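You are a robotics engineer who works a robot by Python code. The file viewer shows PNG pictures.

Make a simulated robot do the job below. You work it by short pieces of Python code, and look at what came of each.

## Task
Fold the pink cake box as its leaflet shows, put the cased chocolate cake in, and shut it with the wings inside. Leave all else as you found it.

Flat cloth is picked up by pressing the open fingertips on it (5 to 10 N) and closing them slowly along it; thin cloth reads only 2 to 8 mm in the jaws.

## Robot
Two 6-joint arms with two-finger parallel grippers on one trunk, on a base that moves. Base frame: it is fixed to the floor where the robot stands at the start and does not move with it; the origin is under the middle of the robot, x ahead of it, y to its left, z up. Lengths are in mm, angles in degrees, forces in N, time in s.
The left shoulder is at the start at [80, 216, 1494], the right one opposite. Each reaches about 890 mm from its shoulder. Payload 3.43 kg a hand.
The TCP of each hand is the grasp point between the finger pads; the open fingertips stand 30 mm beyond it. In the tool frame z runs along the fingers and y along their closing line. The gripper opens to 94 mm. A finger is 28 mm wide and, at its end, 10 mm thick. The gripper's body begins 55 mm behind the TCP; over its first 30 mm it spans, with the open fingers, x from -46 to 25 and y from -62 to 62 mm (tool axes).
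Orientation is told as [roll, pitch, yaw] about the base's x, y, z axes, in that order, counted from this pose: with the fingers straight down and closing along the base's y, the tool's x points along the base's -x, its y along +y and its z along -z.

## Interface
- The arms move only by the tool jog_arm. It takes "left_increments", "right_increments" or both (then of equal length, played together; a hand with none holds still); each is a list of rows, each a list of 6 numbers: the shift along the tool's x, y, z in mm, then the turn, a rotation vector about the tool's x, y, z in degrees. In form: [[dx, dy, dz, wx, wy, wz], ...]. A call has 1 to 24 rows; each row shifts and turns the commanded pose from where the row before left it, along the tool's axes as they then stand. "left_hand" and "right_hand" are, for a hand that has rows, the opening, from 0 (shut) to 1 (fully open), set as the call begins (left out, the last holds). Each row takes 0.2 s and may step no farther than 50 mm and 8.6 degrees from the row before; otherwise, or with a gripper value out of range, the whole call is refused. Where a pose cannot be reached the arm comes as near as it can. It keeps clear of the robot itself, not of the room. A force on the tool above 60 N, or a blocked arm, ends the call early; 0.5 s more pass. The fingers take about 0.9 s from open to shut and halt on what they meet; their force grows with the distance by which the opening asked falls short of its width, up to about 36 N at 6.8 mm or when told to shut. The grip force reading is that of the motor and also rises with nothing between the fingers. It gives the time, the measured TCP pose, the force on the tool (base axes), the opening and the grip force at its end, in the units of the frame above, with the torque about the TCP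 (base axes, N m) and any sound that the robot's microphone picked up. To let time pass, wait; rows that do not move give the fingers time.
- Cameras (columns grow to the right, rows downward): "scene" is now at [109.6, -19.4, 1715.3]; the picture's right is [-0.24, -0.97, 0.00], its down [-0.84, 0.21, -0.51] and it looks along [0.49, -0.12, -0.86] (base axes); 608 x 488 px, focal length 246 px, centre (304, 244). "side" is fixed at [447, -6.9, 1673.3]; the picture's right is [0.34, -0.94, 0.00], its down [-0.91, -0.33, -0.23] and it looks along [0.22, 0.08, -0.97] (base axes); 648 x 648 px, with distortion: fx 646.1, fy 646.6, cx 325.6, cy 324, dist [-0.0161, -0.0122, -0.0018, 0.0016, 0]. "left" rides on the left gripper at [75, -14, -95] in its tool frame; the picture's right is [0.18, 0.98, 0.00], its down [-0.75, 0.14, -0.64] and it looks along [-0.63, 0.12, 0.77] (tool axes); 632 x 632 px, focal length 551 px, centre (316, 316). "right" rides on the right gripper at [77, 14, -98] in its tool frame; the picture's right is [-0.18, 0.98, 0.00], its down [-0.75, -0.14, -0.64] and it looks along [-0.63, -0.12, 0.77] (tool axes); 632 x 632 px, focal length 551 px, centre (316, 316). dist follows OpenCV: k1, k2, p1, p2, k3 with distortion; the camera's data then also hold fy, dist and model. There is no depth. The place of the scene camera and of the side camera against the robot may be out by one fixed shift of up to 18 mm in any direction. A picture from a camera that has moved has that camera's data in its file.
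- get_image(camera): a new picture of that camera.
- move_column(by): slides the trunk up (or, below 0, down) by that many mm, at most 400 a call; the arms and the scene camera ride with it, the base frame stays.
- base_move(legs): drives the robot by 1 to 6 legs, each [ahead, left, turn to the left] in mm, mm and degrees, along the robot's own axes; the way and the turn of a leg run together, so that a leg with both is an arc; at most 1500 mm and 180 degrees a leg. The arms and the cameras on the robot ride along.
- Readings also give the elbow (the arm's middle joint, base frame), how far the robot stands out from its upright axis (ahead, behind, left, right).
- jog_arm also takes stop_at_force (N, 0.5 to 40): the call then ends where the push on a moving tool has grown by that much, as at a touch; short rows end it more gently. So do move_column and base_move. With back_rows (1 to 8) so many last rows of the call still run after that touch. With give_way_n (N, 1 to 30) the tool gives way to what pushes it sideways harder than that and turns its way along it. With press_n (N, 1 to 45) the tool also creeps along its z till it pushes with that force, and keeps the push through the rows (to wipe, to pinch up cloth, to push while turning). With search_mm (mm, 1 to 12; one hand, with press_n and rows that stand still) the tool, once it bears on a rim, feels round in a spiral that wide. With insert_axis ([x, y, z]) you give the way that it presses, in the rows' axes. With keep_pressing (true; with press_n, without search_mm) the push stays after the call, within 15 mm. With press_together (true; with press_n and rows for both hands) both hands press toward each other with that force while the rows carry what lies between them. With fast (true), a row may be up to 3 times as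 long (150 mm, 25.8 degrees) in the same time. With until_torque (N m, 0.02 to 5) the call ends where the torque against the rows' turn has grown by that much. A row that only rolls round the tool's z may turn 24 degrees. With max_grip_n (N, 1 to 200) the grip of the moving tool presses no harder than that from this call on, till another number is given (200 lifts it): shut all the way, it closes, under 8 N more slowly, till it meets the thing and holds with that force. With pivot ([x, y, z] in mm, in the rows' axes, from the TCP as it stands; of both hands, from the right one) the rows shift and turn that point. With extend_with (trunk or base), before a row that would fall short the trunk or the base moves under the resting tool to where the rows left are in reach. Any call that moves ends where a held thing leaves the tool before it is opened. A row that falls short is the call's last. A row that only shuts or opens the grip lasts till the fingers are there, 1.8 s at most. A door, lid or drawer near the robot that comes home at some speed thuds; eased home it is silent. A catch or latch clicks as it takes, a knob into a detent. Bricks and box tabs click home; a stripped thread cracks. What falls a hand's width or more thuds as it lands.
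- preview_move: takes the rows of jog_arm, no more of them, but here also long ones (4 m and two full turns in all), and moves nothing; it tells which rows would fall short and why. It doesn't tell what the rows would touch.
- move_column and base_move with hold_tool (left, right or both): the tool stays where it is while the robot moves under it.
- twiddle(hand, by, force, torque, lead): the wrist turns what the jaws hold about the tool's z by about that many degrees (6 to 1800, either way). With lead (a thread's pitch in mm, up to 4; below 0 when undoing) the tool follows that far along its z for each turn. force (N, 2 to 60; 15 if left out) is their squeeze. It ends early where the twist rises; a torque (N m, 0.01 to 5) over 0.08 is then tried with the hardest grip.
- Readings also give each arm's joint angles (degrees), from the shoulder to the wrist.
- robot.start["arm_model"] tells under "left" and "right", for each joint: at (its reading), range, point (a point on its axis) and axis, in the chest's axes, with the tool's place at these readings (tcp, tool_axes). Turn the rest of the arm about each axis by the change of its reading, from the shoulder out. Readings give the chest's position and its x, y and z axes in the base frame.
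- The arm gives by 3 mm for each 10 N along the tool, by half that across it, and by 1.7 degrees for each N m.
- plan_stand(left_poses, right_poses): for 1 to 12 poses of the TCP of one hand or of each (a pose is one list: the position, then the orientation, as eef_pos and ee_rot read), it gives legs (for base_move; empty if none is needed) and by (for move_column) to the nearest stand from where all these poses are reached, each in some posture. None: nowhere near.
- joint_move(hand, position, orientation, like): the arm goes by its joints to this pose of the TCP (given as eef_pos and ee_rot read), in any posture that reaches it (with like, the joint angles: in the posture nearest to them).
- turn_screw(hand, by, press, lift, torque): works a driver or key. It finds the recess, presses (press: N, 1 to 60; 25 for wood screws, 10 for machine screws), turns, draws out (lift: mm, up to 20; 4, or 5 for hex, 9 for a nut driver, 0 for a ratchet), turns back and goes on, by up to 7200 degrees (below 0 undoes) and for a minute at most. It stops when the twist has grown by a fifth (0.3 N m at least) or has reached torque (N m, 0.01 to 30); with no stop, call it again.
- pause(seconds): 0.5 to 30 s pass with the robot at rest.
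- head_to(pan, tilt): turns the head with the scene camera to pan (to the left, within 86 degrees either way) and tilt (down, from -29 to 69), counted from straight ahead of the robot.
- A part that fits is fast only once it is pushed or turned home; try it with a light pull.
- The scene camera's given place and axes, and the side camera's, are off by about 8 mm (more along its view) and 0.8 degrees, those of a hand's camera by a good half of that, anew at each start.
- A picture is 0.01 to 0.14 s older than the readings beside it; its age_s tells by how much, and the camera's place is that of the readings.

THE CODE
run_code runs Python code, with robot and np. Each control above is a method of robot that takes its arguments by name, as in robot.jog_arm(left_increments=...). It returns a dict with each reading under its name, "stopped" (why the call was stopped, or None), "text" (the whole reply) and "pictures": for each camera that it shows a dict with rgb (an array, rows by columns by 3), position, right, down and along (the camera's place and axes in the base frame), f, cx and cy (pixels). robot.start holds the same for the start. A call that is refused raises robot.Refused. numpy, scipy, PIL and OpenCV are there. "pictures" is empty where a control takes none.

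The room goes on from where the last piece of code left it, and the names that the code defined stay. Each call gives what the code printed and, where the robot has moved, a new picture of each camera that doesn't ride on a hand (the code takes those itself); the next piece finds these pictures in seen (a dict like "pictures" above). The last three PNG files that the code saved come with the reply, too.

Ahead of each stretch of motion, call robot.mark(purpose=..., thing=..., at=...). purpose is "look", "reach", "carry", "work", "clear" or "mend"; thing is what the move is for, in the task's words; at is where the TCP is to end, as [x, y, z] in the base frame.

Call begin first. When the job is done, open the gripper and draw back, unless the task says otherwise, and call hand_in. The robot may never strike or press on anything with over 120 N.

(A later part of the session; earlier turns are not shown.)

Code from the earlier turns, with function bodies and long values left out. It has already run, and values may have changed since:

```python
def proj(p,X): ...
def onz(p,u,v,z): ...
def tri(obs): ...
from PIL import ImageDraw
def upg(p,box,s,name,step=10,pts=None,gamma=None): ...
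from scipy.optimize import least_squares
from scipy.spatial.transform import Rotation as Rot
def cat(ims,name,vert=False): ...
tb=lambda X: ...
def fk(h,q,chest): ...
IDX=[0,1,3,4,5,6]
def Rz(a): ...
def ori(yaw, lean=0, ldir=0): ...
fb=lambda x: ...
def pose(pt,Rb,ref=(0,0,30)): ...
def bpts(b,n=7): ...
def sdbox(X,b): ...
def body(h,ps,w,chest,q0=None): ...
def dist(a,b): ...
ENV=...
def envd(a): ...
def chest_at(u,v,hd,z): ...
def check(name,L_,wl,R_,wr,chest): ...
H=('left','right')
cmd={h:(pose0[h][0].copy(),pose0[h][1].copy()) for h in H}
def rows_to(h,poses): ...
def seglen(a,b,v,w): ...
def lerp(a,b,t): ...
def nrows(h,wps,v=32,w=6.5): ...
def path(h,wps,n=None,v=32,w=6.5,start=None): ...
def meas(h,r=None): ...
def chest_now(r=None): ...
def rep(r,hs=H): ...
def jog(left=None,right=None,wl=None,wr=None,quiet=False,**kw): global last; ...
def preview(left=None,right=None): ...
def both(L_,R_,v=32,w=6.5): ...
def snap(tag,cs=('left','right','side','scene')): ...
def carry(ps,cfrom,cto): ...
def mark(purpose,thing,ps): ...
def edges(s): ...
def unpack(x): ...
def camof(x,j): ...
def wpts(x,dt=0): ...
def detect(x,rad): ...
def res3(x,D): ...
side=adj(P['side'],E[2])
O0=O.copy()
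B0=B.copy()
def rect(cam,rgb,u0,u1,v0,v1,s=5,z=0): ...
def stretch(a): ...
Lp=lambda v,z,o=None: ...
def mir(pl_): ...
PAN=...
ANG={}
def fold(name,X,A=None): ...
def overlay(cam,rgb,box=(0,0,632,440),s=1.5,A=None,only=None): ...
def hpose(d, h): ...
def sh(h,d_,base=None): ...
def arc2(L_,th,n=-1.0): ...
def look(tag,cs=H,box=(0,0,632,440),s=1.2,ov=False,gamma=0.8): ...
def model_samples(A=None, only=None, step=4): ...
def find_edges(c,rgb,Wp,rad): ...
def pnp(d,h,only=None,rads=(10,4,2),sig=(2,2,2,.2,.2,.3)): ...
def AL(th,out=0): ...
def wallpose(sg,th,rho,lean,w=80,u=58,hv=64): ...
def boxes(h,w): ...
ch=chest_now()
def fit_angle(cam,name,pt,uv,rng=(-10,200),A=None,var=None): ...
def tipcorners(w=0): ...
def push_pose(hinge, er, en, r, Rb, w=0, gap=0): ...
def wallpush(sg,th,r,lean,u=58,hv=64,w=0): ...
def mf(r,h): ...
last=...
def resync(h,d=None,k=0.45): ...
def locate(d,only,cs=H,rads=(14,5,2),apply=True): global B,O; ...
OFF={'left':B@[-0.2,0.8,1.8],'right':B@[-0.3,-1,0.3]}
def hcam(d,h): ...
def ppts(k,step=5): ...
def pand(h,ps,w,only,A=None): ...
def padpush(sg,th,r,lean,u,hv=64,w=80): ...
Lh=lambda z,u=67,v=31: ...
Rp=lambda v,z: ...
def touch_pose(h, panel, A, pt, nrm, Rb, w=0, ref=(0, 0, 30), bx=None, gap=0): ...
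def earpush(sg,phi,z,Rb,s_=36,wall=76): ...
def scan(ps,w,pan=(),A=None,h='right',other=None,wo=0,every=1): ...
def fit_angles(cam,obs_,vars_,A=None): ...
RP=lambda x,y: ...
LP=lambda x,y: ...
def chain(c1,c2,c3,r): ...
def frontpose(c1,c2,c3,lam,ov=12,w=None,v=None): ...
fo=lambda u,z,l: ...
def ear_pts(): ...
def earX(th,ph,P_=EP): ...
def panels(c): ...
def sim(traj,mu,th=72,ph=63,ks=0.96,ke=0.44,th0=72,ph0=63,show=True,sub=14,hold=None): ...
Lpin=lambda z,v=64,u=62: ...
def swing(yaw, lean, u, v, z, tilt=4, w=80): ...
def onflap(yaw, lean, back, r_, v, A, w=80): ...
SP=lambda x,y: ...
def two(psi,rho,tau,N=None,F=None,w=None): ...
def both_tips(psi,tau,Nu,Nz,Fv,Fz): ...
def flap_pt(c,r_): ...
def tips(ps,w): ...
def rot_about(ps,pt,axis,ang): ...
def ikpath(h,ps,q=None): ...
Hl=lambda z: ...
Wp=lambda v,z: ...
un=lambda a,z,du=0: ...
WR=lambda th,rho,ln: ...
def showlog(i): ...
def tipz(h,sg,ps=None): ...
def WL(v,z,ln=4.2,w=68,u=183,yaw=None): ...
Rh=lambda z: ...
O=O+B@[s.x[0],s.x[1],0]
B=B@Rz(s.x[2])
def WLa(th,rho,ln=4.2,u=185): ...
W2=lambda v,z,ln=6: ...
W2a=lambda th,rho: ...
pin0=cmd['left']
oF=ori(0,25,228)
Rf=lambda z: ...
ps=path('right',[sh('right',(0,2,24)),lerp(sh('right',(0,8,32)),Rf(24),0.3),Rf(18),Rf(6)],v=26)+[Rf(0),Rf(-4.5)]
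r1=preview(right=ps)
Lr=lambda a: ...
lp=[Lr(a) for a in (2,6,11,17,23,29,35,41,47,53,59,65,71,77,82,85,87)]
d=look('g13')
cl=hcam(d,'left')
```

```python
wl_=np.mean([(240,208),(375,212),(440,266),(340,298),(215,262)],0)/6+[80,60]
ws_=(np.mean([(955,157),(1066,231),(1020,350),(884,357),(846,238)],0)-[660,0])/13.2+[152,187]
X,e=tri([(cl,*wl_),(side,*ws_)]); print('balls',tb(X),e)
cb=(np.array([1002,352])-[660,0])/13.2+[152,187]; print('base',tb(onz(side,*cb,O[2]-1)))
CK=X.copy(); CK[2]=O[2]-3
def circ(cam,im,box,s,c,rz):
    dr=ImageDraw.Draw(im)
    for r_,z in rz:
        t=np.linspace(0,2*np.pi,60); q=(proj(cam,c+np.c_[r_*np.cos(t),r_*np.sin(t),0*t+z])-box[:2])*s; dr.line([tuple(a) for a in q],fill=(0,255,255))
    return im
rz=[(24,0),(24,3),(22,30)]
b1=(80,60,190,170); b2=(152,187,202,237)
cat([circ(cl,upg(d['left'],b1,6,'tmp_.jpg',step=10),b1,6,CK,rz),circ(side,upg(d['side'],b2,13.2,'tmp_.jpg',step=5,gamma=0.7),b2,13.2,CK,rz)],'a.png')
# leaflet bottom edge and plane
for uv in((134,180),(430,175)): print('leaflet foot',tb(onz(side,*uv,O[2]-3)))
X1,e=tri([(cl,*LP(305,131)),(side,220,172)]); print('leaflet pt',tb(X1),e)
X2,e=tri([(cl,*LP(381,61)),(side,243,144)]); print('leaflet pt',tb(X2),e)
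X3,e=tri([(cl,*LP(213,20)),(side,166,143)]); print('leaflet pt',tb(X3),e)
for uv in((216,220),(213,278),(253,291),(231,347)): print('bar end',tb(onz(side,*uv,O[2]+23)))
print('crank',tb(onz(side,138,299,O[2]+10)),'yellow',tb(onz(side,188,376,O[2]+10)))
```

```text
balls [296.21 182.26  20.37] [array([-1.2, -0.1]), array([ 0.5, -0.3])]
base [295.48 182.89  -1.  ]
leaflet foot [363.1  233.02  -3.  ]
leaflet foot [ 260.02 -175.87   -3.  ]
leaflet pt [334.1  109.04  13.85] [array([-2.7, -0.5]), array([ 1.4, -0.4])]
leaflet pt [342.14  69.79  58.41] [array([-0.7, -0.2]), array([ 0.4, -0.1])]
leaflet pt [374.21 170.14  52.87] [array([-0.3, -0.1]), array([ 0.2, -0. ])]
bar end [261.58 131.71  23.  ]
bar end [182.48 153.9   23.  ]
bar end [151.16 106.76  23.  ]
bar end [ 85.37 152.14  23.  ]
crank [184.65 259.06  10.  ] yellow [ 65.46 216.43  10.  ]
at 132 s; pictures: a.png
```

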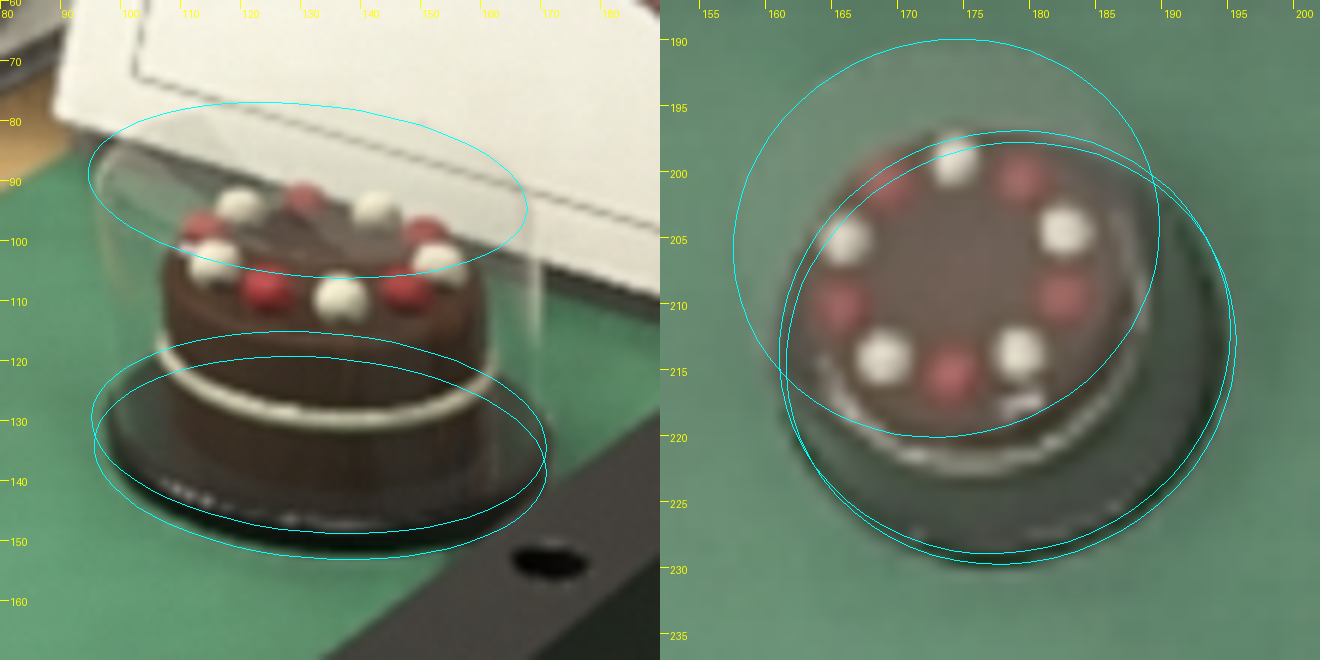

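```python
e1_,e2_=[onz(side,*uv,O[2]-5) for uv in((130,425),(480,417))]; print('table edge',tb(e1_),tb(e2_))
a0,a1=(e1_-O0)@B0,(e2_-O0)@B0; yw=np.degrees(np.arctan2(*( (a0-a1)[[1,0]])))-90
TAB=(tuple((a0+a1)/2),yw,((0,600),(-900,900),(-120,2)))
f1,f2=[(onz(side,*uv,O[2]-3)-O0)@B0 for uv in((134,180),(430,175))]
def extra(a):
    Xb=(a['X']-O0)@B0; c,y,b=TAB; nf=a['nf']
    t=(sdbox((Xb-c)@Rz(y),b)-a['r'])[nf:].min()
    n=np.array([(f1-f2)[1],-(f1-f2)[0],0]); n/=np.linalg.norm(n); n=n*np.cos(np.radians(17))-np.array([0,0,np.sin(np.radians(17))])
    return 'table',round(t),'leaflet',round((-(Xb-f1)@n-a['r']).min())
LPt=lambda s_,v,d_,A=None:fold('lid',[(132.3+s_,v,d_-1.5)],A)[0]
tipR=LPt(55,-59,19); print(tipR)
pinR=pose(tipR,ori(0,6,180)); hp=LPt(55,-59,0); hax=LPt(56,-59,0)-hp
Ry=lambda a:rot_about(pinR,hp,hax,a)
pre=sh('right',(-36,-15,-3),Ry(25))
R1=[Rf(14),pose((34,-32,36),ori(3,23,226)),pose((29,-42,60),ori(8,19,222))]
R2=path('right',[pre,Ry(25)],start=R1[-1],v=24)
scan(R1,0,['sR','top','inner','wR','lid'],ANG,wo=3); scan(R2,42,['sR','top','wR','lid'],ANG,wo=3)
scan([Ry(a) for a in (12,0)],3,['lid'],ANG,wo=3)
q=last['right_joint angles']; C5=LPt(0,0,0); print(C5)
for a_ in (0,10,20,30,40,50,60,64,67):
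    A=dict(ANG,back=87+min(3,a_),lid=max(0,a_-3)); x=rot_about(rot_about(pinR,(88,0,-1.5),(0,-1,0),min(3,a_)),(88,0,42.8),(0,-1,0),max(0,a_-3))
    b=body('right',x,3,ch,q); q=b['q']; print(a_,'elev',93-a_,q[IDX].round(),round(b['mar']),envd(b),extra(b),pand('right',x,3,['sR','top'],A))
```

```text
table edge [ 25.07 306.37  -5.  ] [ -83.95 -138.05   -5.  ]
[ 74.22 -59.    98.66]
0 [ 41. -26.  14.] gap 13 ('posts', 53) m 37 e 0 {'sR': 12, 'top': 10, 'inner': 10, 'wR': 9, 'lid': 32}
1 [ 34. -32.  36.] gap 17 ('posts', 60) m 32 e 0 {'sR': 16, 'top': 12, 'inner': 12, 'wR': 22, 'lid': 39}
2 [ 29. -42.  60.] gap 31 ('posts', 62) m 24 e 0 {'sR': 18, 'top': 18, 'inner': 18, 'wR': 35, 'lid': 45}
0 [ 31. -48.  65.] gap 32 ('posts', 61) m 21 e 0 {'sR': 18, 'top': 25, 'wR': 22, 'lid': 42}
1 [ 34. -60.  76.] gap 44 ('posts', 59) m 15 e 0 {'sR': 35, 'top': 35, 'wR': 15, 'lid': 41}
2 [ 37. -72.  87.] gap 57 ('posts', 56) m 10 e 0 {'sR': 45, 'top': 45, 'wR': 11, 'lid': 43}
3 [ 44. -81.  96.] gap 67 ('posts', 58) m 6 e 0 {'sR': 54, 'top': 55, 'wR': 11, 'lid': 43}
4 [ 65. -72.  98.] gap 69 ('posts', 72) m 7 e 0 {'sR': 56, 'top': 65, 'wR': 8, 'lid': 23}
5 [ 76. -67.  99.] gap 73 ('posts', 79) m 8 e 0 {'sR': 58, 'top': 72, 'wR': 9, 'lid': 12}
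0 [ 75. -63.  99.] gap 77 ('posts', 84) m 8 e 0 {'lid': 4}
1 [ 74. -59.  99.] gap 77 ('posts', 91) m 8 e 0 {'lid': 4}
[90.32  0.   42.74]
0 elev 93 [ -21.   17.   96.   -2. -107.   16.] 8 ('posts', 91) ('table', 183, 'leaflet', 214) {'sR': 56, 'top': 78}
10 elev 83 [-23.   9. 105.  -5. -99.  17.] 16 ('posts', 82) ('table', 173, 'leaflet', 225) {'sR': 50, 'top': 67}
20 elev 73 [-25.   1. 111.  -9. -87.  19.] 28 ('posts', 75) ('table', 157, 'leaflet', 233) {'sR': 43, 'top': 56}
30 elev 63 [-28.  -6. 113. -14. -74.  23.] 34 ('posts', 67) ('table', 129, 'leaflet', 239) {'sR': 34, 'top': 45}
40 elev 53 [-31. -12. 113. -22. -60.  31.] 34 ('posts', 65) ('table', 101, 'leaflet', 245) {'sR': 25, 'top': 35}
50 elev 43 [-34. -16. 109. -35. -46.  44.] 38 ('posts', 65) ('table', 76, 'leaflet', 249) {'sR': 14, 'top': 24}
60 elev 33 [-37. -18. 102. -57. -36.  65.] 45 ('posts', 65) ('table', 55, 'leaflet', 251) {'sR': 4, 'top': 12}
64 elev 29 [-38. -18.  99. -68. -34.  77.] 48 ('posts', 65) ('table', 48, 'leaflet', 252) {'sR': 0, 'top': 6}
67 elev 26 [-39. -18.  96. -78. -33.  87.] 48 ('posts', 65) ('table', 44, 'leaflet', 252) {'sR': -3, 'top': 2}
at 132 s; pictures: none, as the robot has not moved
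```

```python
tipR=LPt(58.5,-59,17); pinR=pose(tipR,ori(0,5,180)); hp=LPt(55,-59,0); hax=LPt(56,-59,0)-hp
pre=sh('right',(-36,-15,-3),Ry(25))
R2=path('right',[pre,Ry(25)],start=R1[-1],v=24)
r1=preview(right=R1+R2)
if 'every row' in r1['text']:
    mark('reach','right wing of the pink cake box',R2[-1])
    r=jog(right=R1,quiet=True); r=jog(right=R2,wr=42)
    d=look('g14',ov=True)
    cat([overlay(side,d['side']['rgb'],(280,255,450,400),4.4),upg(d['side'],(280,255,450,400),4.4,'tmp_.jpg',step=20,gamma=0.7)],'b.png')
```

```text
PREVIEW ['every row is in reach']
left tip [79.2 57.3 91.3] meas-cmd [ 1.4 -2.6 -0.8] [ 0.   0.1 -0.1] F [ 0.4 -0.   0.9] T [-0.13  0.01 -0.03] w 1.5 g 35.4
right tip [ 78.9 -67.9 100. ] meas-cmd [ 0.9 -1.8 -1.9] [ 0.  -0.   0.1] F [ 0.5  0.  -0.1] T [0.02 0.02 0.01] w 42.3 g 0.1
  t 135.0 stopped None ["right joints allow a turn about the tool's z of: [180.0, -160.0]"]
at 135 s; pictures: scene, side, a.png, b.png
```

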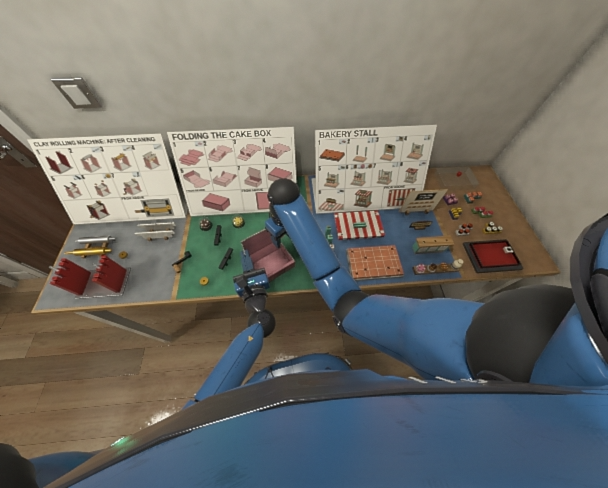

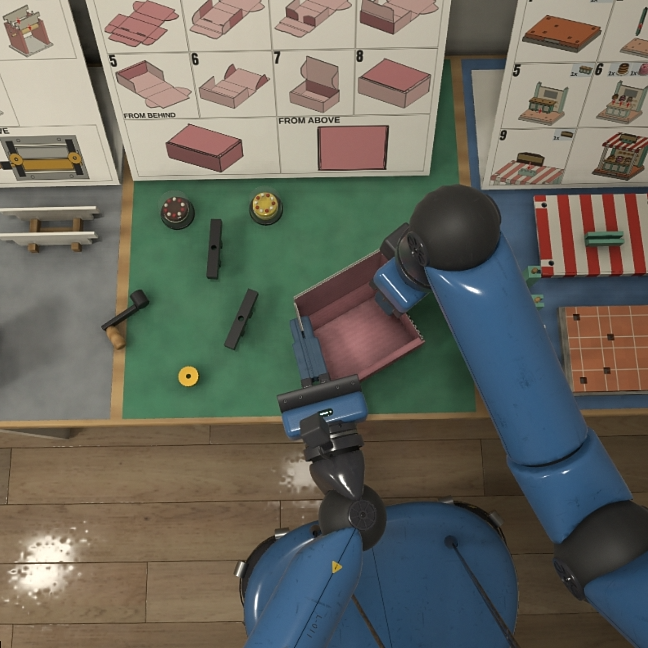

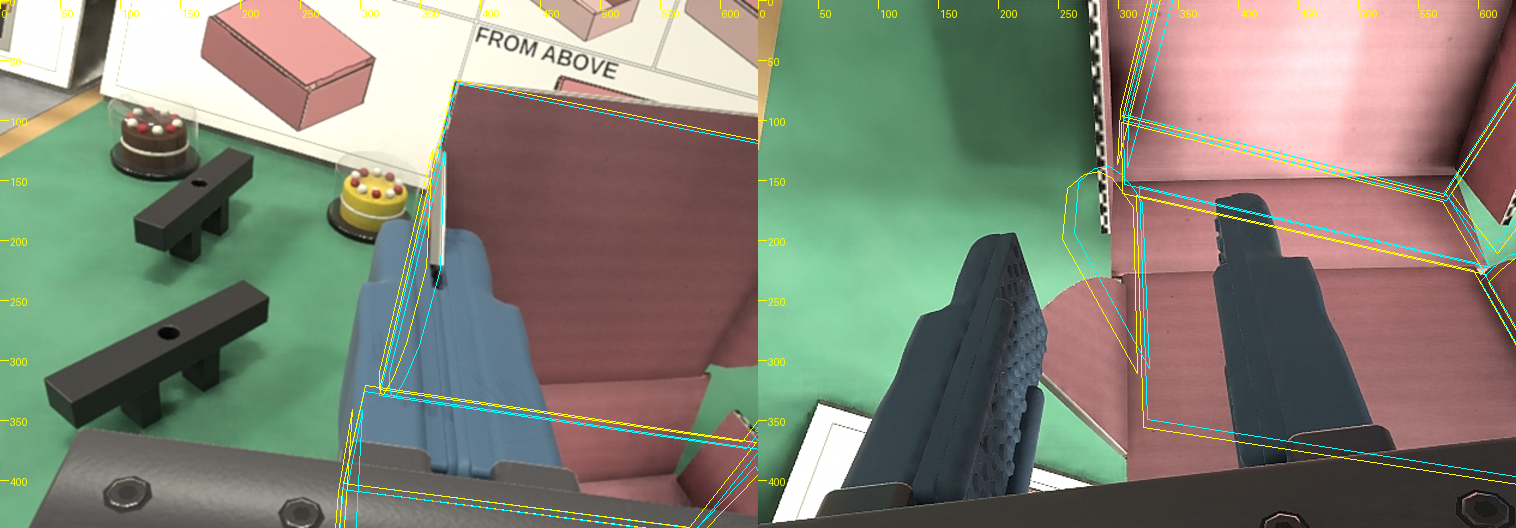

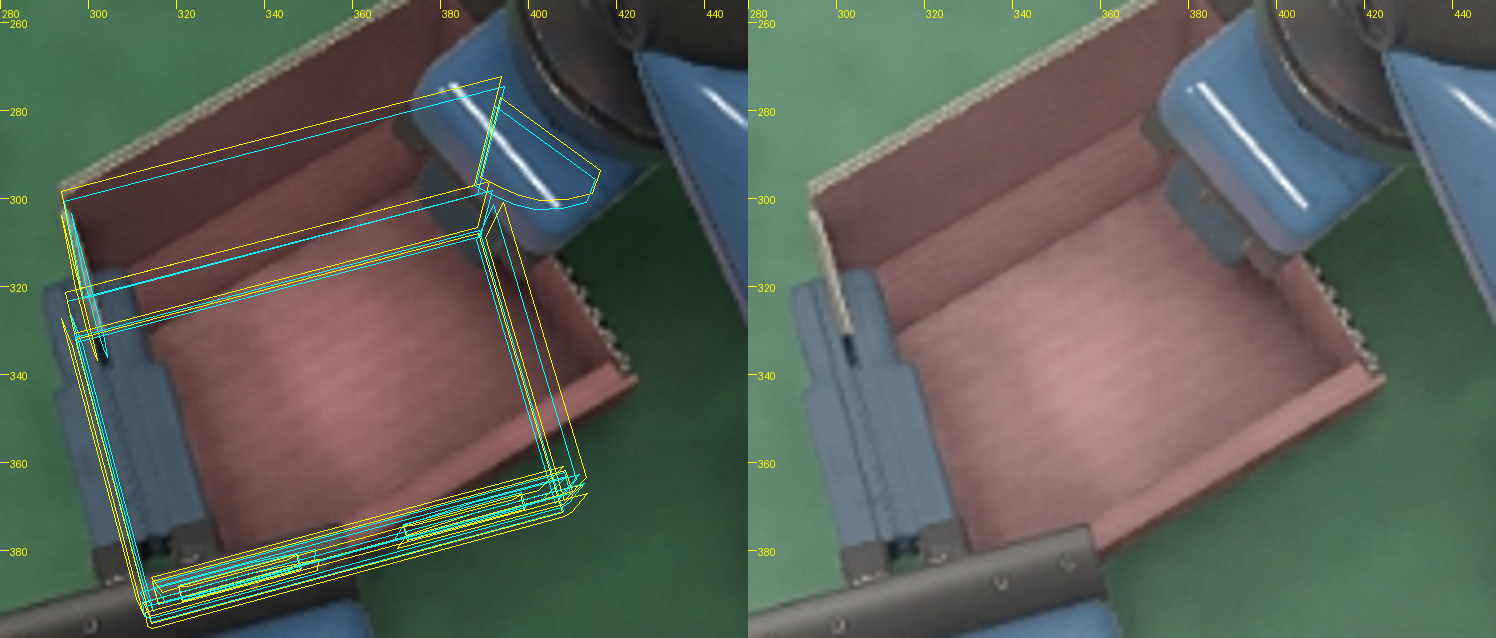

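```python
def fit_state(obs,vars_,x0=(0,0,0),apply=True,tilt=False):
    global O,B
    A=dict(ANG)
    def f(x):
        A.update(zip(vars_,x[6:])); Rt=Rot.from_rotvec(np.radians([x[4],x[5],0])).as_matrix()
        return np.r_[np.concatenate([proj(c_,(fold(k,[pt],A)@(Rz(x[2])@Rt).T+[x[0],x[1],x[3]])@B.T+O)[0]-uv for k,pt,uv,c_ in obs]),x[3:6]*(0.3 if tilt else 100)]
    s=least_squares(f,np.r_[x0,0,0,0,[A.get(k,0) for k in vars_]]); print('move',s.x[:6].round(1),dict(zip(vars_,s.x[6:].round(1))),'res',s.fun.round(1))
    if apply: O=O+B@[s.x[0],s.x[1],0]; B=B@Rz(s.x[2]); ANG.update(zip(vars_,map(float,s.x[6:])))
cl=hcam(d,'left'); cr=hcam(d,'right'); SP=lambda x,y:np.array([(x-748)/4.4+280,y/4.4+255])
obs=[('floor',(86.5,-62.5,0),RP(1114,180),cr),('floor',(86.5,62.5,0),RP(1455,177),cr),('back',(132.3,-64,0),RP(1112,273),cr),('back',(132.3,64,0),RP(1483,268),cr),
('sR',(85.7,-104,-1.5),RP(1105,233),cr),('lid',(207.1,-59.5,0),RP(1128,455),cr),('wR',(194.7,-91.5,0),RP(1040,372),cr),('lid',(222.4,59.5,-3),SP(809,184),side),('front',(-44,-64,-3),SP(1385,380),side),('back',(132.3,-64,0),LP(711,375),cl),('lid',(222.4,59.5,0),LP(456,85),cl)]
print(PAN['front'],PAN['sR'],fold('front',[(-44,-64,-3)]))
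O_13,B_13=O.copy(),B.copy()
fit_state(obs,['back','lid','wR'],x0=(10,-20,14))
print(np.degrees(np.arctan2(B[1,0],B[0,0])))
ANG['wL']=76
cat([overlay(hcam(d,h),d[h]['rgb'],(0,0,632,440),1.2) for h in H],'a.png')
cat([overlay(side,d['side']['rgb'],(280,235,450,400),4.4)],'b.png')
```

```text
('floor', (-2, 0), (0, 1), [(-2, 64), (-9, 65.5), (-42.7, 65.5), (-42.7, -65.5), (-9, -65.5), (-2, -64)]) ('floor', (0, -64), (-1, 0), [(1.2, -104), (85.7, -104), (85.7, -64), (1.2, -64)]) [[ -3.5 -64.   40.5]]
move [ 11.  -24.4  15.1   0.    0.   -0. ] {'back': np.float64(73.6), 'lid': np.float64(12.7), 'wR': np.float64(43.0)} res [-1.   0.4 -5.8 -2.5 -1.6  1.4  1.3 -1.2 -0.5  2.4  0.1  0.5 -2.5 -3.3 -1.8 -0.1 -1.2  0.3 -1.5  3.2 -5.6  0.7  0.2  0.4 -0.4]
50.130945606008034
at 135 s; pictures: a.png, b.png
```

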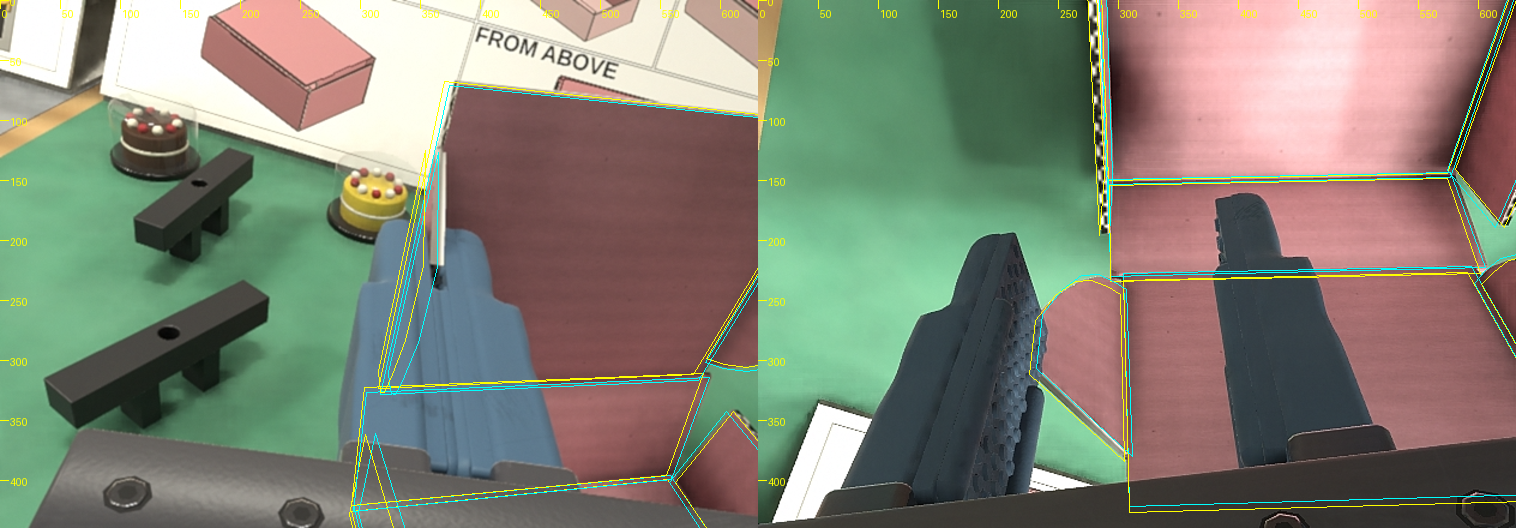

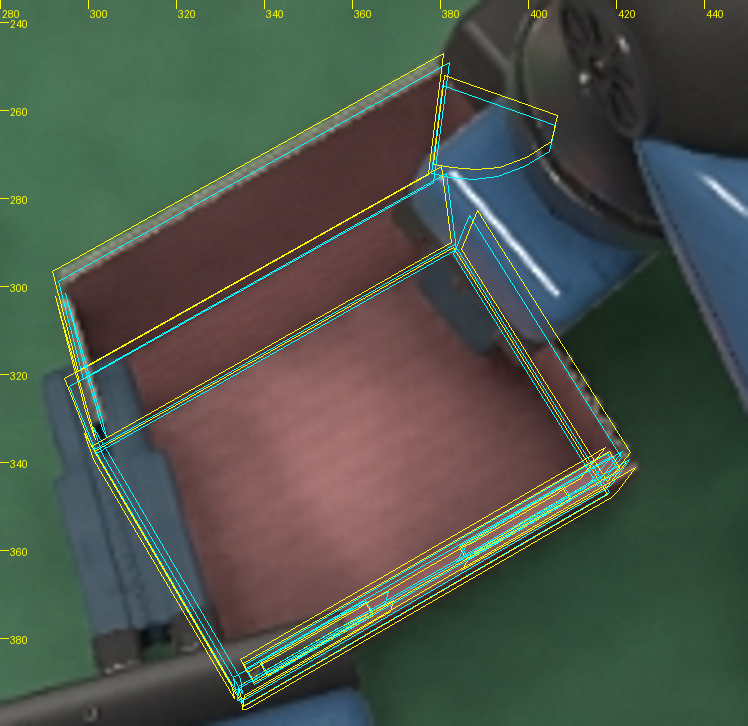

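```python
def lidpose(h,A,s_=58.5,d_=17,rel=8,psi=0):
    sg=1 if h=='left' else -1; tot=A['back']+A['lid']
    x=pose(LPt(s_,sg*59.5,d_,A),ori(-180 if sg>0 else 0,tot-90+rel,180))
    return rot_about(x,LPt(55,sg*59.5,0,A),LPt(56,0,0,A)-LPt(55,0,0,A),-sg*psi) if psi else x
hp=LPt(55,-59.5,0)
for dy in (0,-15):
    print('box turned',dy); T=lambda x:rot_about(x,hp,(0,0,1),dy)
    ql=[-16,20,0,90,0,-105,-160]; qr=last['right_joint angles']
    for bk,li,psi in((74,13,15),(74,13,0),(82,25,0),(86,41,0),(87,53,0),(87,61,0),(87,68,0)):
        A=dict(ANG,back=bk,lid=li); a=body('left',T(lidpose('left',A,psi=psi)),42 if psi else 3,ch,ql); b=body('right',T(lidpose('right',A,psi=psi)),3,ch,qr); ql,qr=a['q'],b['q']
        print(180-bk-li,'gap',round(dist(a,b)),'L',ql[IDX].round(),round(a['mar']),extra(a)[1],'R',qr[IDX].round(),round(b['mar']),envd(b),extra(b)[1])
```

```text
box turned 0
93 gap 24 L [ -20.   16.   98.   -1. -109. -156.] 6 185 R [ -17.   23.   87.    2. -106.  -16.] 9 ('posts', 88) 185
93 gap 19 L [ -21.   17.   96.   -3. -109. -140.] 6 186 R [ -19.   23.   88.    0. -105.   -1.] 10 ('posts', 92) 186
73 gap 19 L [ -32.    5.  107.  -19.  -96. -133.] 19 157 R [-19.   6. 106.   0. -87.  -1.] 28 ('posts', 67) 161
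53 gap 19 L [ -43.   -4.  106.  -40.  -81. -118.] 34 112 R [-19. -10. 112.   1. -57.  -1.] 35 ('posts', 30) 94
40 gap 19 L [ -50.   -7.   99.  -56.  -74. -103.] 41 79 R [-18. -16. 108.   2. -34.  -3.] 39 ('posts', 18) 47
32 gap 19 L [-53.  -7.  93. -66. -73. -93.] 42 57 R [-18. -18. 102.   4. -19.  -5.] 45 ('posts', 18) 19
25 gap 19 L [-55.  -6.  86. -75. -73. -84.] 42 39 R [-18. -18.  96.  17.  -5. -17.] 48 ('posts', 18) 5
box turned -15
93 gap 24 L [ -16.   20.   92.    0. -107. -174.] -2 185 R [ -19.   23.   88.    1. -105.   -1.] 10 ('posts', 91) 185
93 gap 19 L [ -18.   20.   91.   -2. -107. -158.] 8 186 R [ -20.   23.   87.   -1. -105.   15.] 10 ('posts', 95) 186
73 gap 19 L [ -24.    5.  107.  -12.  -90. -153.] 19 157 R [-24.   6. 105.  -8. -88.  18.] 27 ('posts', 87) 161
53 gap 19 L [ -32.   -8.  110.  -28.  -66. -140.] 32 112 R [-30.  -8. 110. -20. -62.  28.] 37 ('posts', 70) 98
40 gap 19 L [ -37.  -13.  105.  -46.  -52. -123.] 42 78 R [-33. -13. 105. -36. -44.  44.] 42 ('posts', 69) 57
32 gap 19 L [ -40.  -15.  100.  -61.  -47. -107.] 47 56 R [-35. -15. 100. -54. -35.  62.] 47 ('posts', 69) 36
25 gap 19 L [-42. -14.  93. -77. -45. -91.] 52 37 R [-37. -15.  94. -76. -31.  84.] 51 ('posts', 69) 24
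at 135 s; pictures: none, as the robot has not moved
```

```python
print({h:(OFF[h]@B).round(1) for h in H})
def tocmd(h,x,k=1.0,dd=None):
    dd=dd or d; return (x[0]-OFF[h]-k*(hpose(dd,h)[0]-dd['cmd'][h][0]),x[1])
g1=tocmd('right',lidpose('right',ANG,57.5,17.5,8,20),0.7)
ps=path('right',[g1],v=16); scan(ps,42,['wR','lid'],ANG,wo=3)
mark('reach','right wing of the pink cake box',g1)
r=jog(right=ps); d=look('g15',ov=True)
```

```text
{'left': array([0.1, 0.8, 1.8]), 'right': array([-0.1,  0.3,  1.5])}
0 [ 59. -59. 102.] gap 75 ('posts', 84) m 7 e 0 {'wR': 2, 'lid': 31}
1 [ 71. -61. 101.] gap 78 ('posts', 85) m 8 e 0 {'wR': -5, 'lid': 22}
2 [ 82. -63. 100.] gap 78 ('posts', 84) m 9 e 0 {'wR': 1, 'lid': 14}
3 [ 87. -65.  99.] gap 79 ('posts', 84) m 9 e 0 {'wR': 4, 'lid': 10}
left tip [87.1 61.2 91.2] meas-cmd [ 0.6 -2.8 -0.9] [ 0.   0.1 -0. ] F [-0.2 -0.3  0.5] T [-0.14 -0.   -0.05] w 1.5 g 36.1
right tip [ 88.1 -66.3  97.9] meas-cmd [ 0.9 -1.7 -1.3] [ 0.1  0.1 -0.1] F [0.1 0.2 0.1] T [0.03 0.01 0.  ] w 42.5 g 0.1
  t 136.7 stopped None ["right joints allow a turn about the tool's z of: [190.0, -150.0]"]
at 137 s; pictures: scene, side, a.png
```

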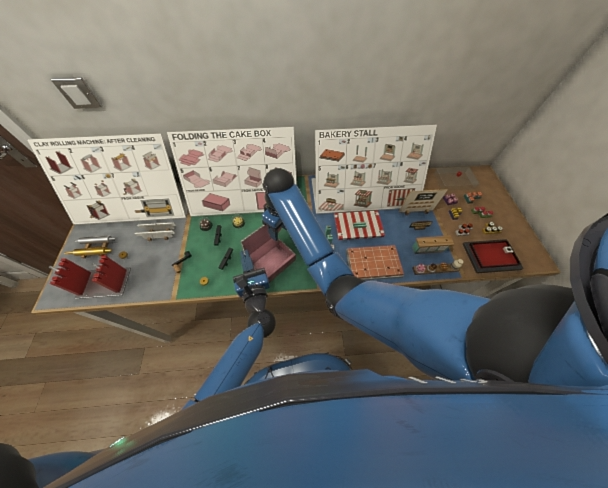

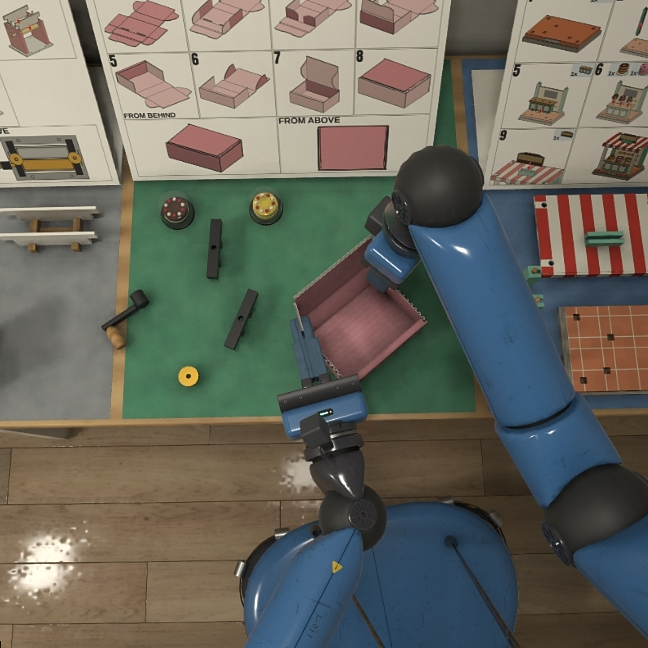

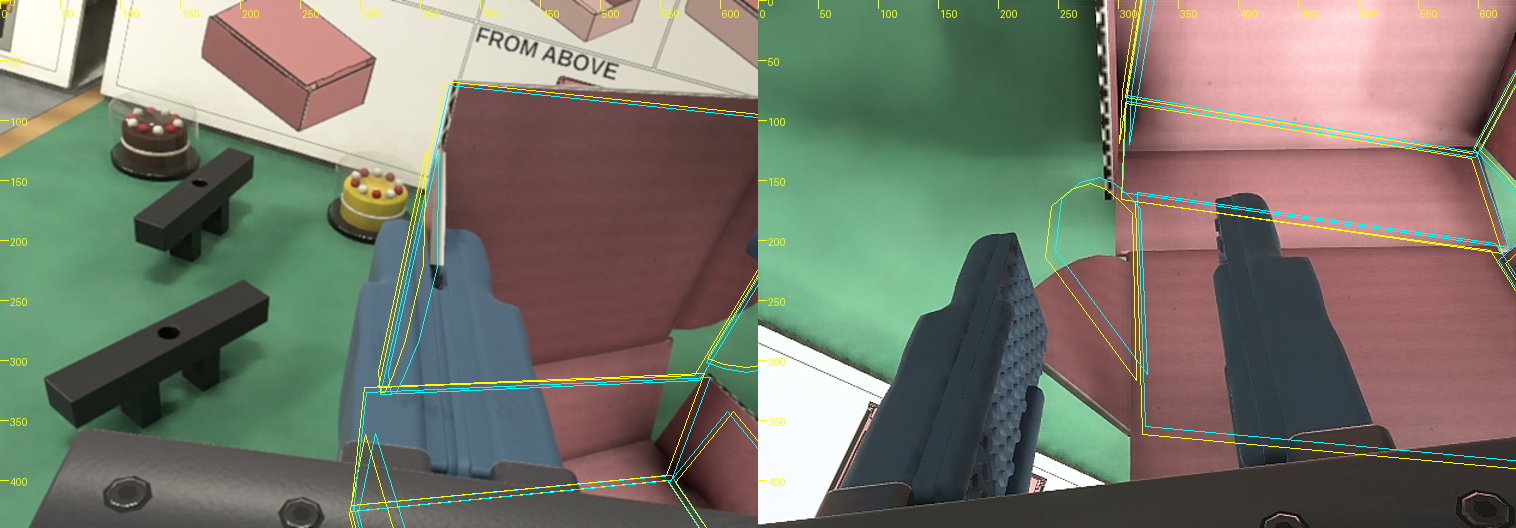

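```python
cl=hcam(d,'left'); cr=hcam(d,'right')
obs=[('floor',(86.5,-62.5,0),RP(1119,152),cr),('floor',(86.5,62.5,0),RP(1474,149),cr),('back',(132.3,-64,0),RP(1115,252),cr),('back',(132.3,64,0),RP(1510,246),cr),
('sR',(85.7,-104,-1.5),RP(1109,200),cr),('lid',(207.1,-59.5,0),RP(1130,430),cr),('back',(132.3,-64,0),LP(672,337),cl),('lid',(222.4,59.5,0),LP(456,85),cl),('front',(-44,-64,-3),np.array([427,321.5]),side)]
fit_state(obs,['back','lid'],x0=(10,-15,9))
print(np.degrees(np.arctan2(B[1,0],B[0,0])))
ANG['wL']=66
cat([overlay(cr,d['right']['rgb'],(180,150,400,420),2.3,A=dict(ANG,wR=a),only=['wR','lid']) for a in (32,38,44)],'a.png')
p,R=hpose(d,'right'); print('tip',tb(p+OFF['right']+30*R[:,2]),'outer pad rear',tb(p+OFF['right']+R@[-14,-21,30]),'yaw',np.degrees(np.arctan2(-(R[:,1]@B)[0],(R[:,1]@B)[1])))
for a in (32,38,44): print(a,fold('wR',[(194.7,-91.5,0)],dict(ANG,wR=a)).round(1))
```

```text
move [ 10.2 -17.2   9.7   0.    0.   -0. ] {'back': np.float64(71.0), 'lid': np.float64(16.1)} res [-1.  -0.1 -5.5 -1.7  0.  -1.  -4.1 -1.5  0.3  3.8  4.2 -0.8  2.1  3.5 -3.9  3.9 -1.1 -0.2  0.3  0.8 -0.6]
59.8791088480825
tip [ 68.31 -61.13  99.36] outer pad rear [ 85.75 -79.37  99.93] yaw 10.123873640683632
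32 [[ 87.3 -85.8 103.6]]
38 [[ 84.6 -83.8 103.7]]
44 [[ 82.2 -81.5 103.9]]
at 137 s; pictures: a.png
```

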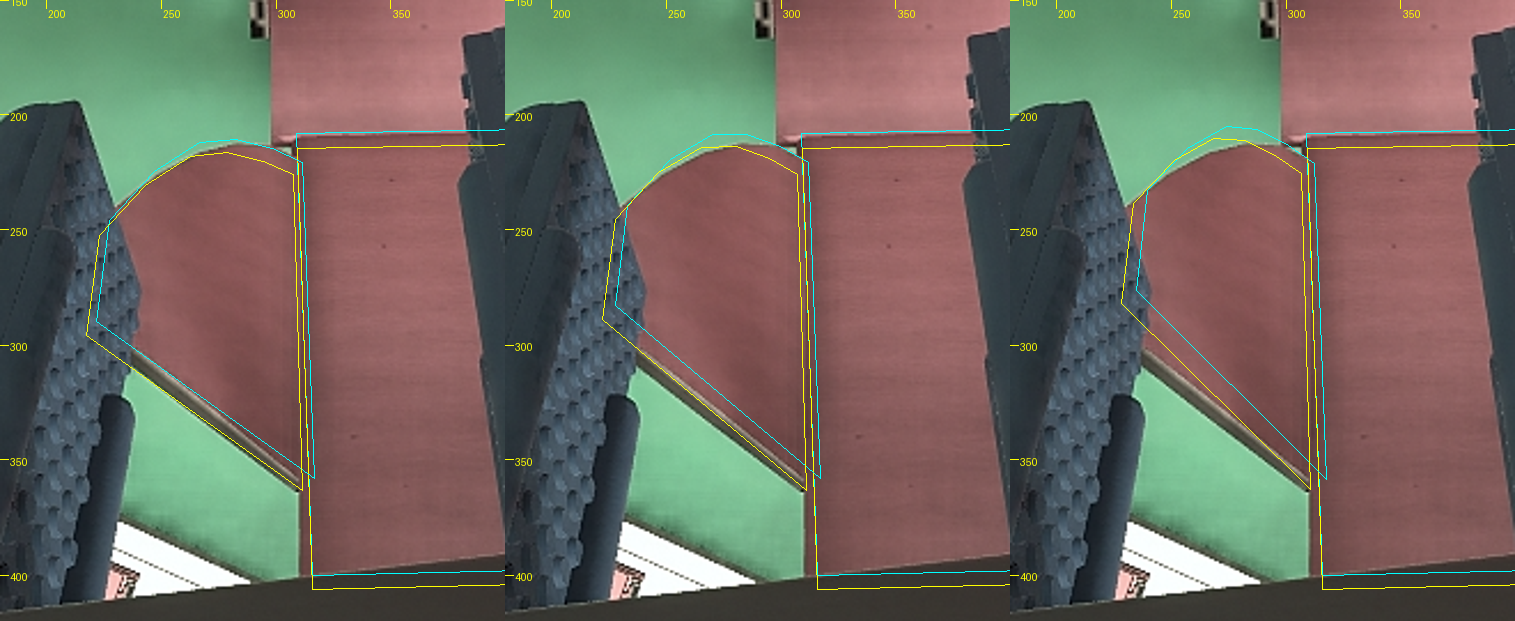

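```python
ANG['wR']=34
def tsh(x,v_): return (x[0]+x[1]@np.array(v_,float),x[1])
g_=lidpose('right',ANG,57.5,12.5,8,20); g1=tocmd('right',g_,1.0)
w0=tsh(cmd['right'],(4,-2,0)); w1=tsh(lerp(cmd['right'],g1,0.2),(7,-9,0))
ps=[w0,w1,tsh(w1,(-1,-1,0)),tsh(lerp(cmd['right'],g1,0.3),(3,-8,0)),tsh(lerp(cmd['right'],g1,0.6),(0,-5,0)),tsh(lerp(cmd['right'],g1,0.9),(0,-1,0)),g1]
dl=g_[0]-g1[0]
cl_=[pand('right',(x[0]+dl,x[1]),w,['wR','lid'],ANG) for x,w in zip(ps,(42,42,42,50,56,56,56))]; print(cl_)
if min(min(c.values()) for c in cl_[1:])>=3:
    mark('mend','right wing of the pink cake box',g1)
    r=jog(right=ps,wr=56); d=look('g16',ov=True)
```

```text
[{'wR': 3, 'lid': 29}, {'wR': 2, 'lid': 26}, {'wR': 3, 'lid': 25}, {'wR': 5, 'lid': 21}, {'wR': 8, 'lid': 13}, {'wR': 7, 'lid': 8}, {'wR': 8, 'lid': 7}]
at 137 s; pictures: none, as the robot has not moved
```

```python
w1=tsh(lerp(cmd['right'],g1,0.2),(9,-11,0))
ps=[w0,w1,tsh(lerp(cmd['right'],g1,0.3),(4,-10,0)),tsh(lerp(cmd['right'],g1,0.6),(0,-6,0)),tsh(lerp(cmd['right'],g1,0.85),(0,-3,0)),g1]
cl_=[pand('right',(x[0]+dl,x[1]),w,['wR','lid'],ANG) for x,w in zip(ps,(42,42,46,56,56,56))]; print(cl_)
if min(min(c.values()) for c in cl_)>=3:
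    mark('mend','right wing of the pink cake box',g1)
    r=jog(right=ps,wr=56); d=look('g16',ov=True)
```

```text
[{'wR': 3, 'lid': 29}, {'wR': 5, 'lid': 28}, {'wR': 5, 'lid': 21}, {'wR': 9, 'lid': 13}, {'wR': 9, 'lid': 9}, {'wR': 8, 'lid': 7}]
left tip [89.1 64.2 91.2] meas-cmd [ 0.2 -2.9 -0.9] [ 0.  -0.  -0.1] F [-0.1  0.1  1.2] T [-0.13  0.01 -0.06] w 1.5 g 36.1
right tip [ 93.  -62.1  98.3] meas-cmd [0.  0.3 0.1] [0.  0.3 0.2] F [ 0.4 -0.7  0.1] T [-0.01  0.01  0.02] w 56.6 g 0.1
  t 138.2 stopped None ["right joints allow a turn about the tool's z of: [200.0, -140.0]"]
at 138 s; pictures: scene, side, a.png
```

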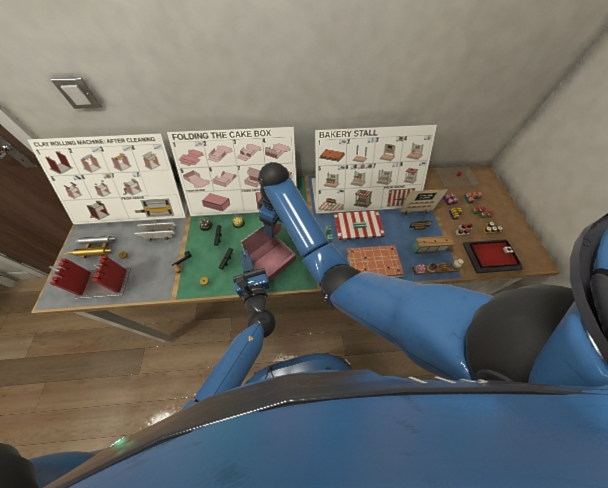

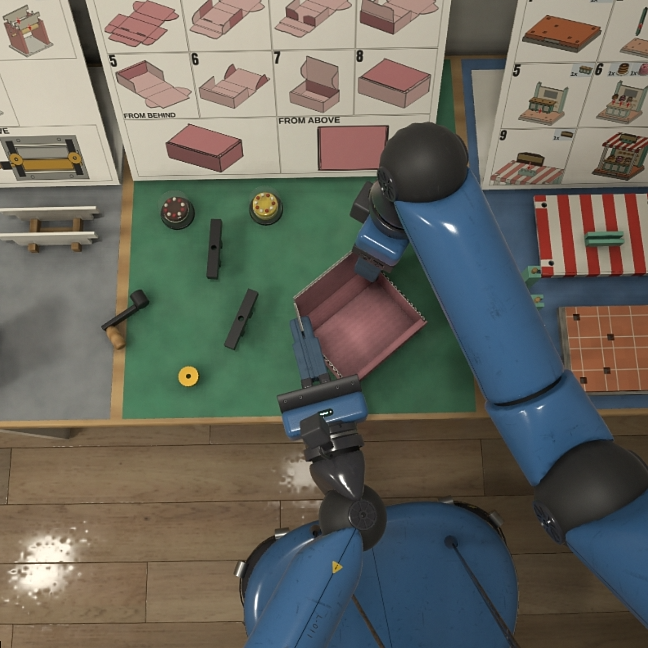

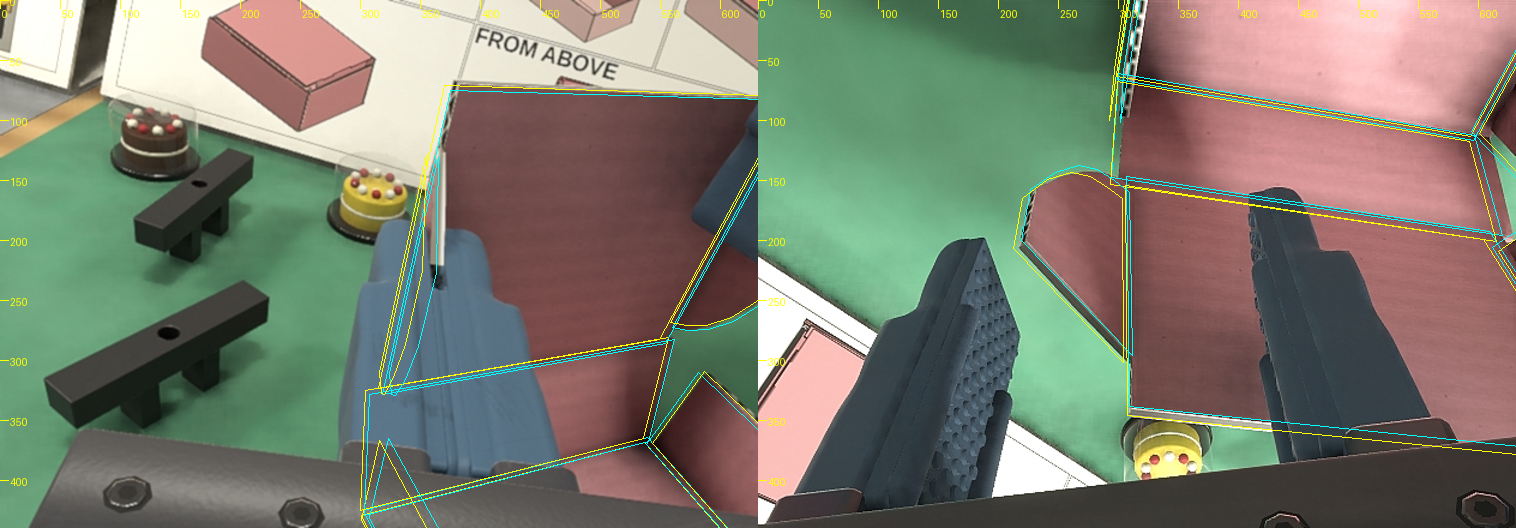

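```python
cr=hcam(d,'right'); p,R=hpose(d,'right'); p=p+OFF['right']
c1=onz(cr,*RP(1026,242),O[2]+103.6); c2=onz(cr,*RP(1130,355),O[2]+115)
print('corner in tool',((c1-p)@R).round(1),'hinge end',((c2-p)@R).round(1))
t1=(c1-p)@R; t2=(c2-p)@R
g2=tsh(cmd['right'],(np.clip(t1[0]-12,-2,3),np.clip(t2[1]-0.8,-2,2),np.clip(t1[2]-23,-1,3)))
print((g2[0]-cmd['right'][0])@R)
mark('reach','right wing of the pink cake box',g2)
r=jog(right=[g2]*5,wr=0); d=look('g17',ov=True)
```

```text
corner in tool [ 13.4 -18.7  24.5] hinge end [-13.3  -1.2  15.7]
[ 1.36 -2.    1.51]
left tip [89.2 64.2 91.1] meas-cmd [ 0.3 -2.8 -1. ] [-0.   0.  -0.2] F [ 0.  -1.   1.1] T [-0.13 -0.03 -0.02] w 1.5 g 36.0
right tip [ 92.6 -66.2  94.9] meas-cmd [ 0.2 -1.6 -1.7] [0.3 0.2 0.3] F [0.2 0.7 0.3] T [0.08 0.07 0.03] w 2.0 g 35.9
  t 139.3 stopped None ['left_mean force: [-0.61, 0.14, 0.9]', 'right_mean force: [0.26, -0.38, 0.39]', "right joints allow a turn about the tool's z of: [200.0, -140.0]"]
at 139 s; pictures: scene, side, a.png
```

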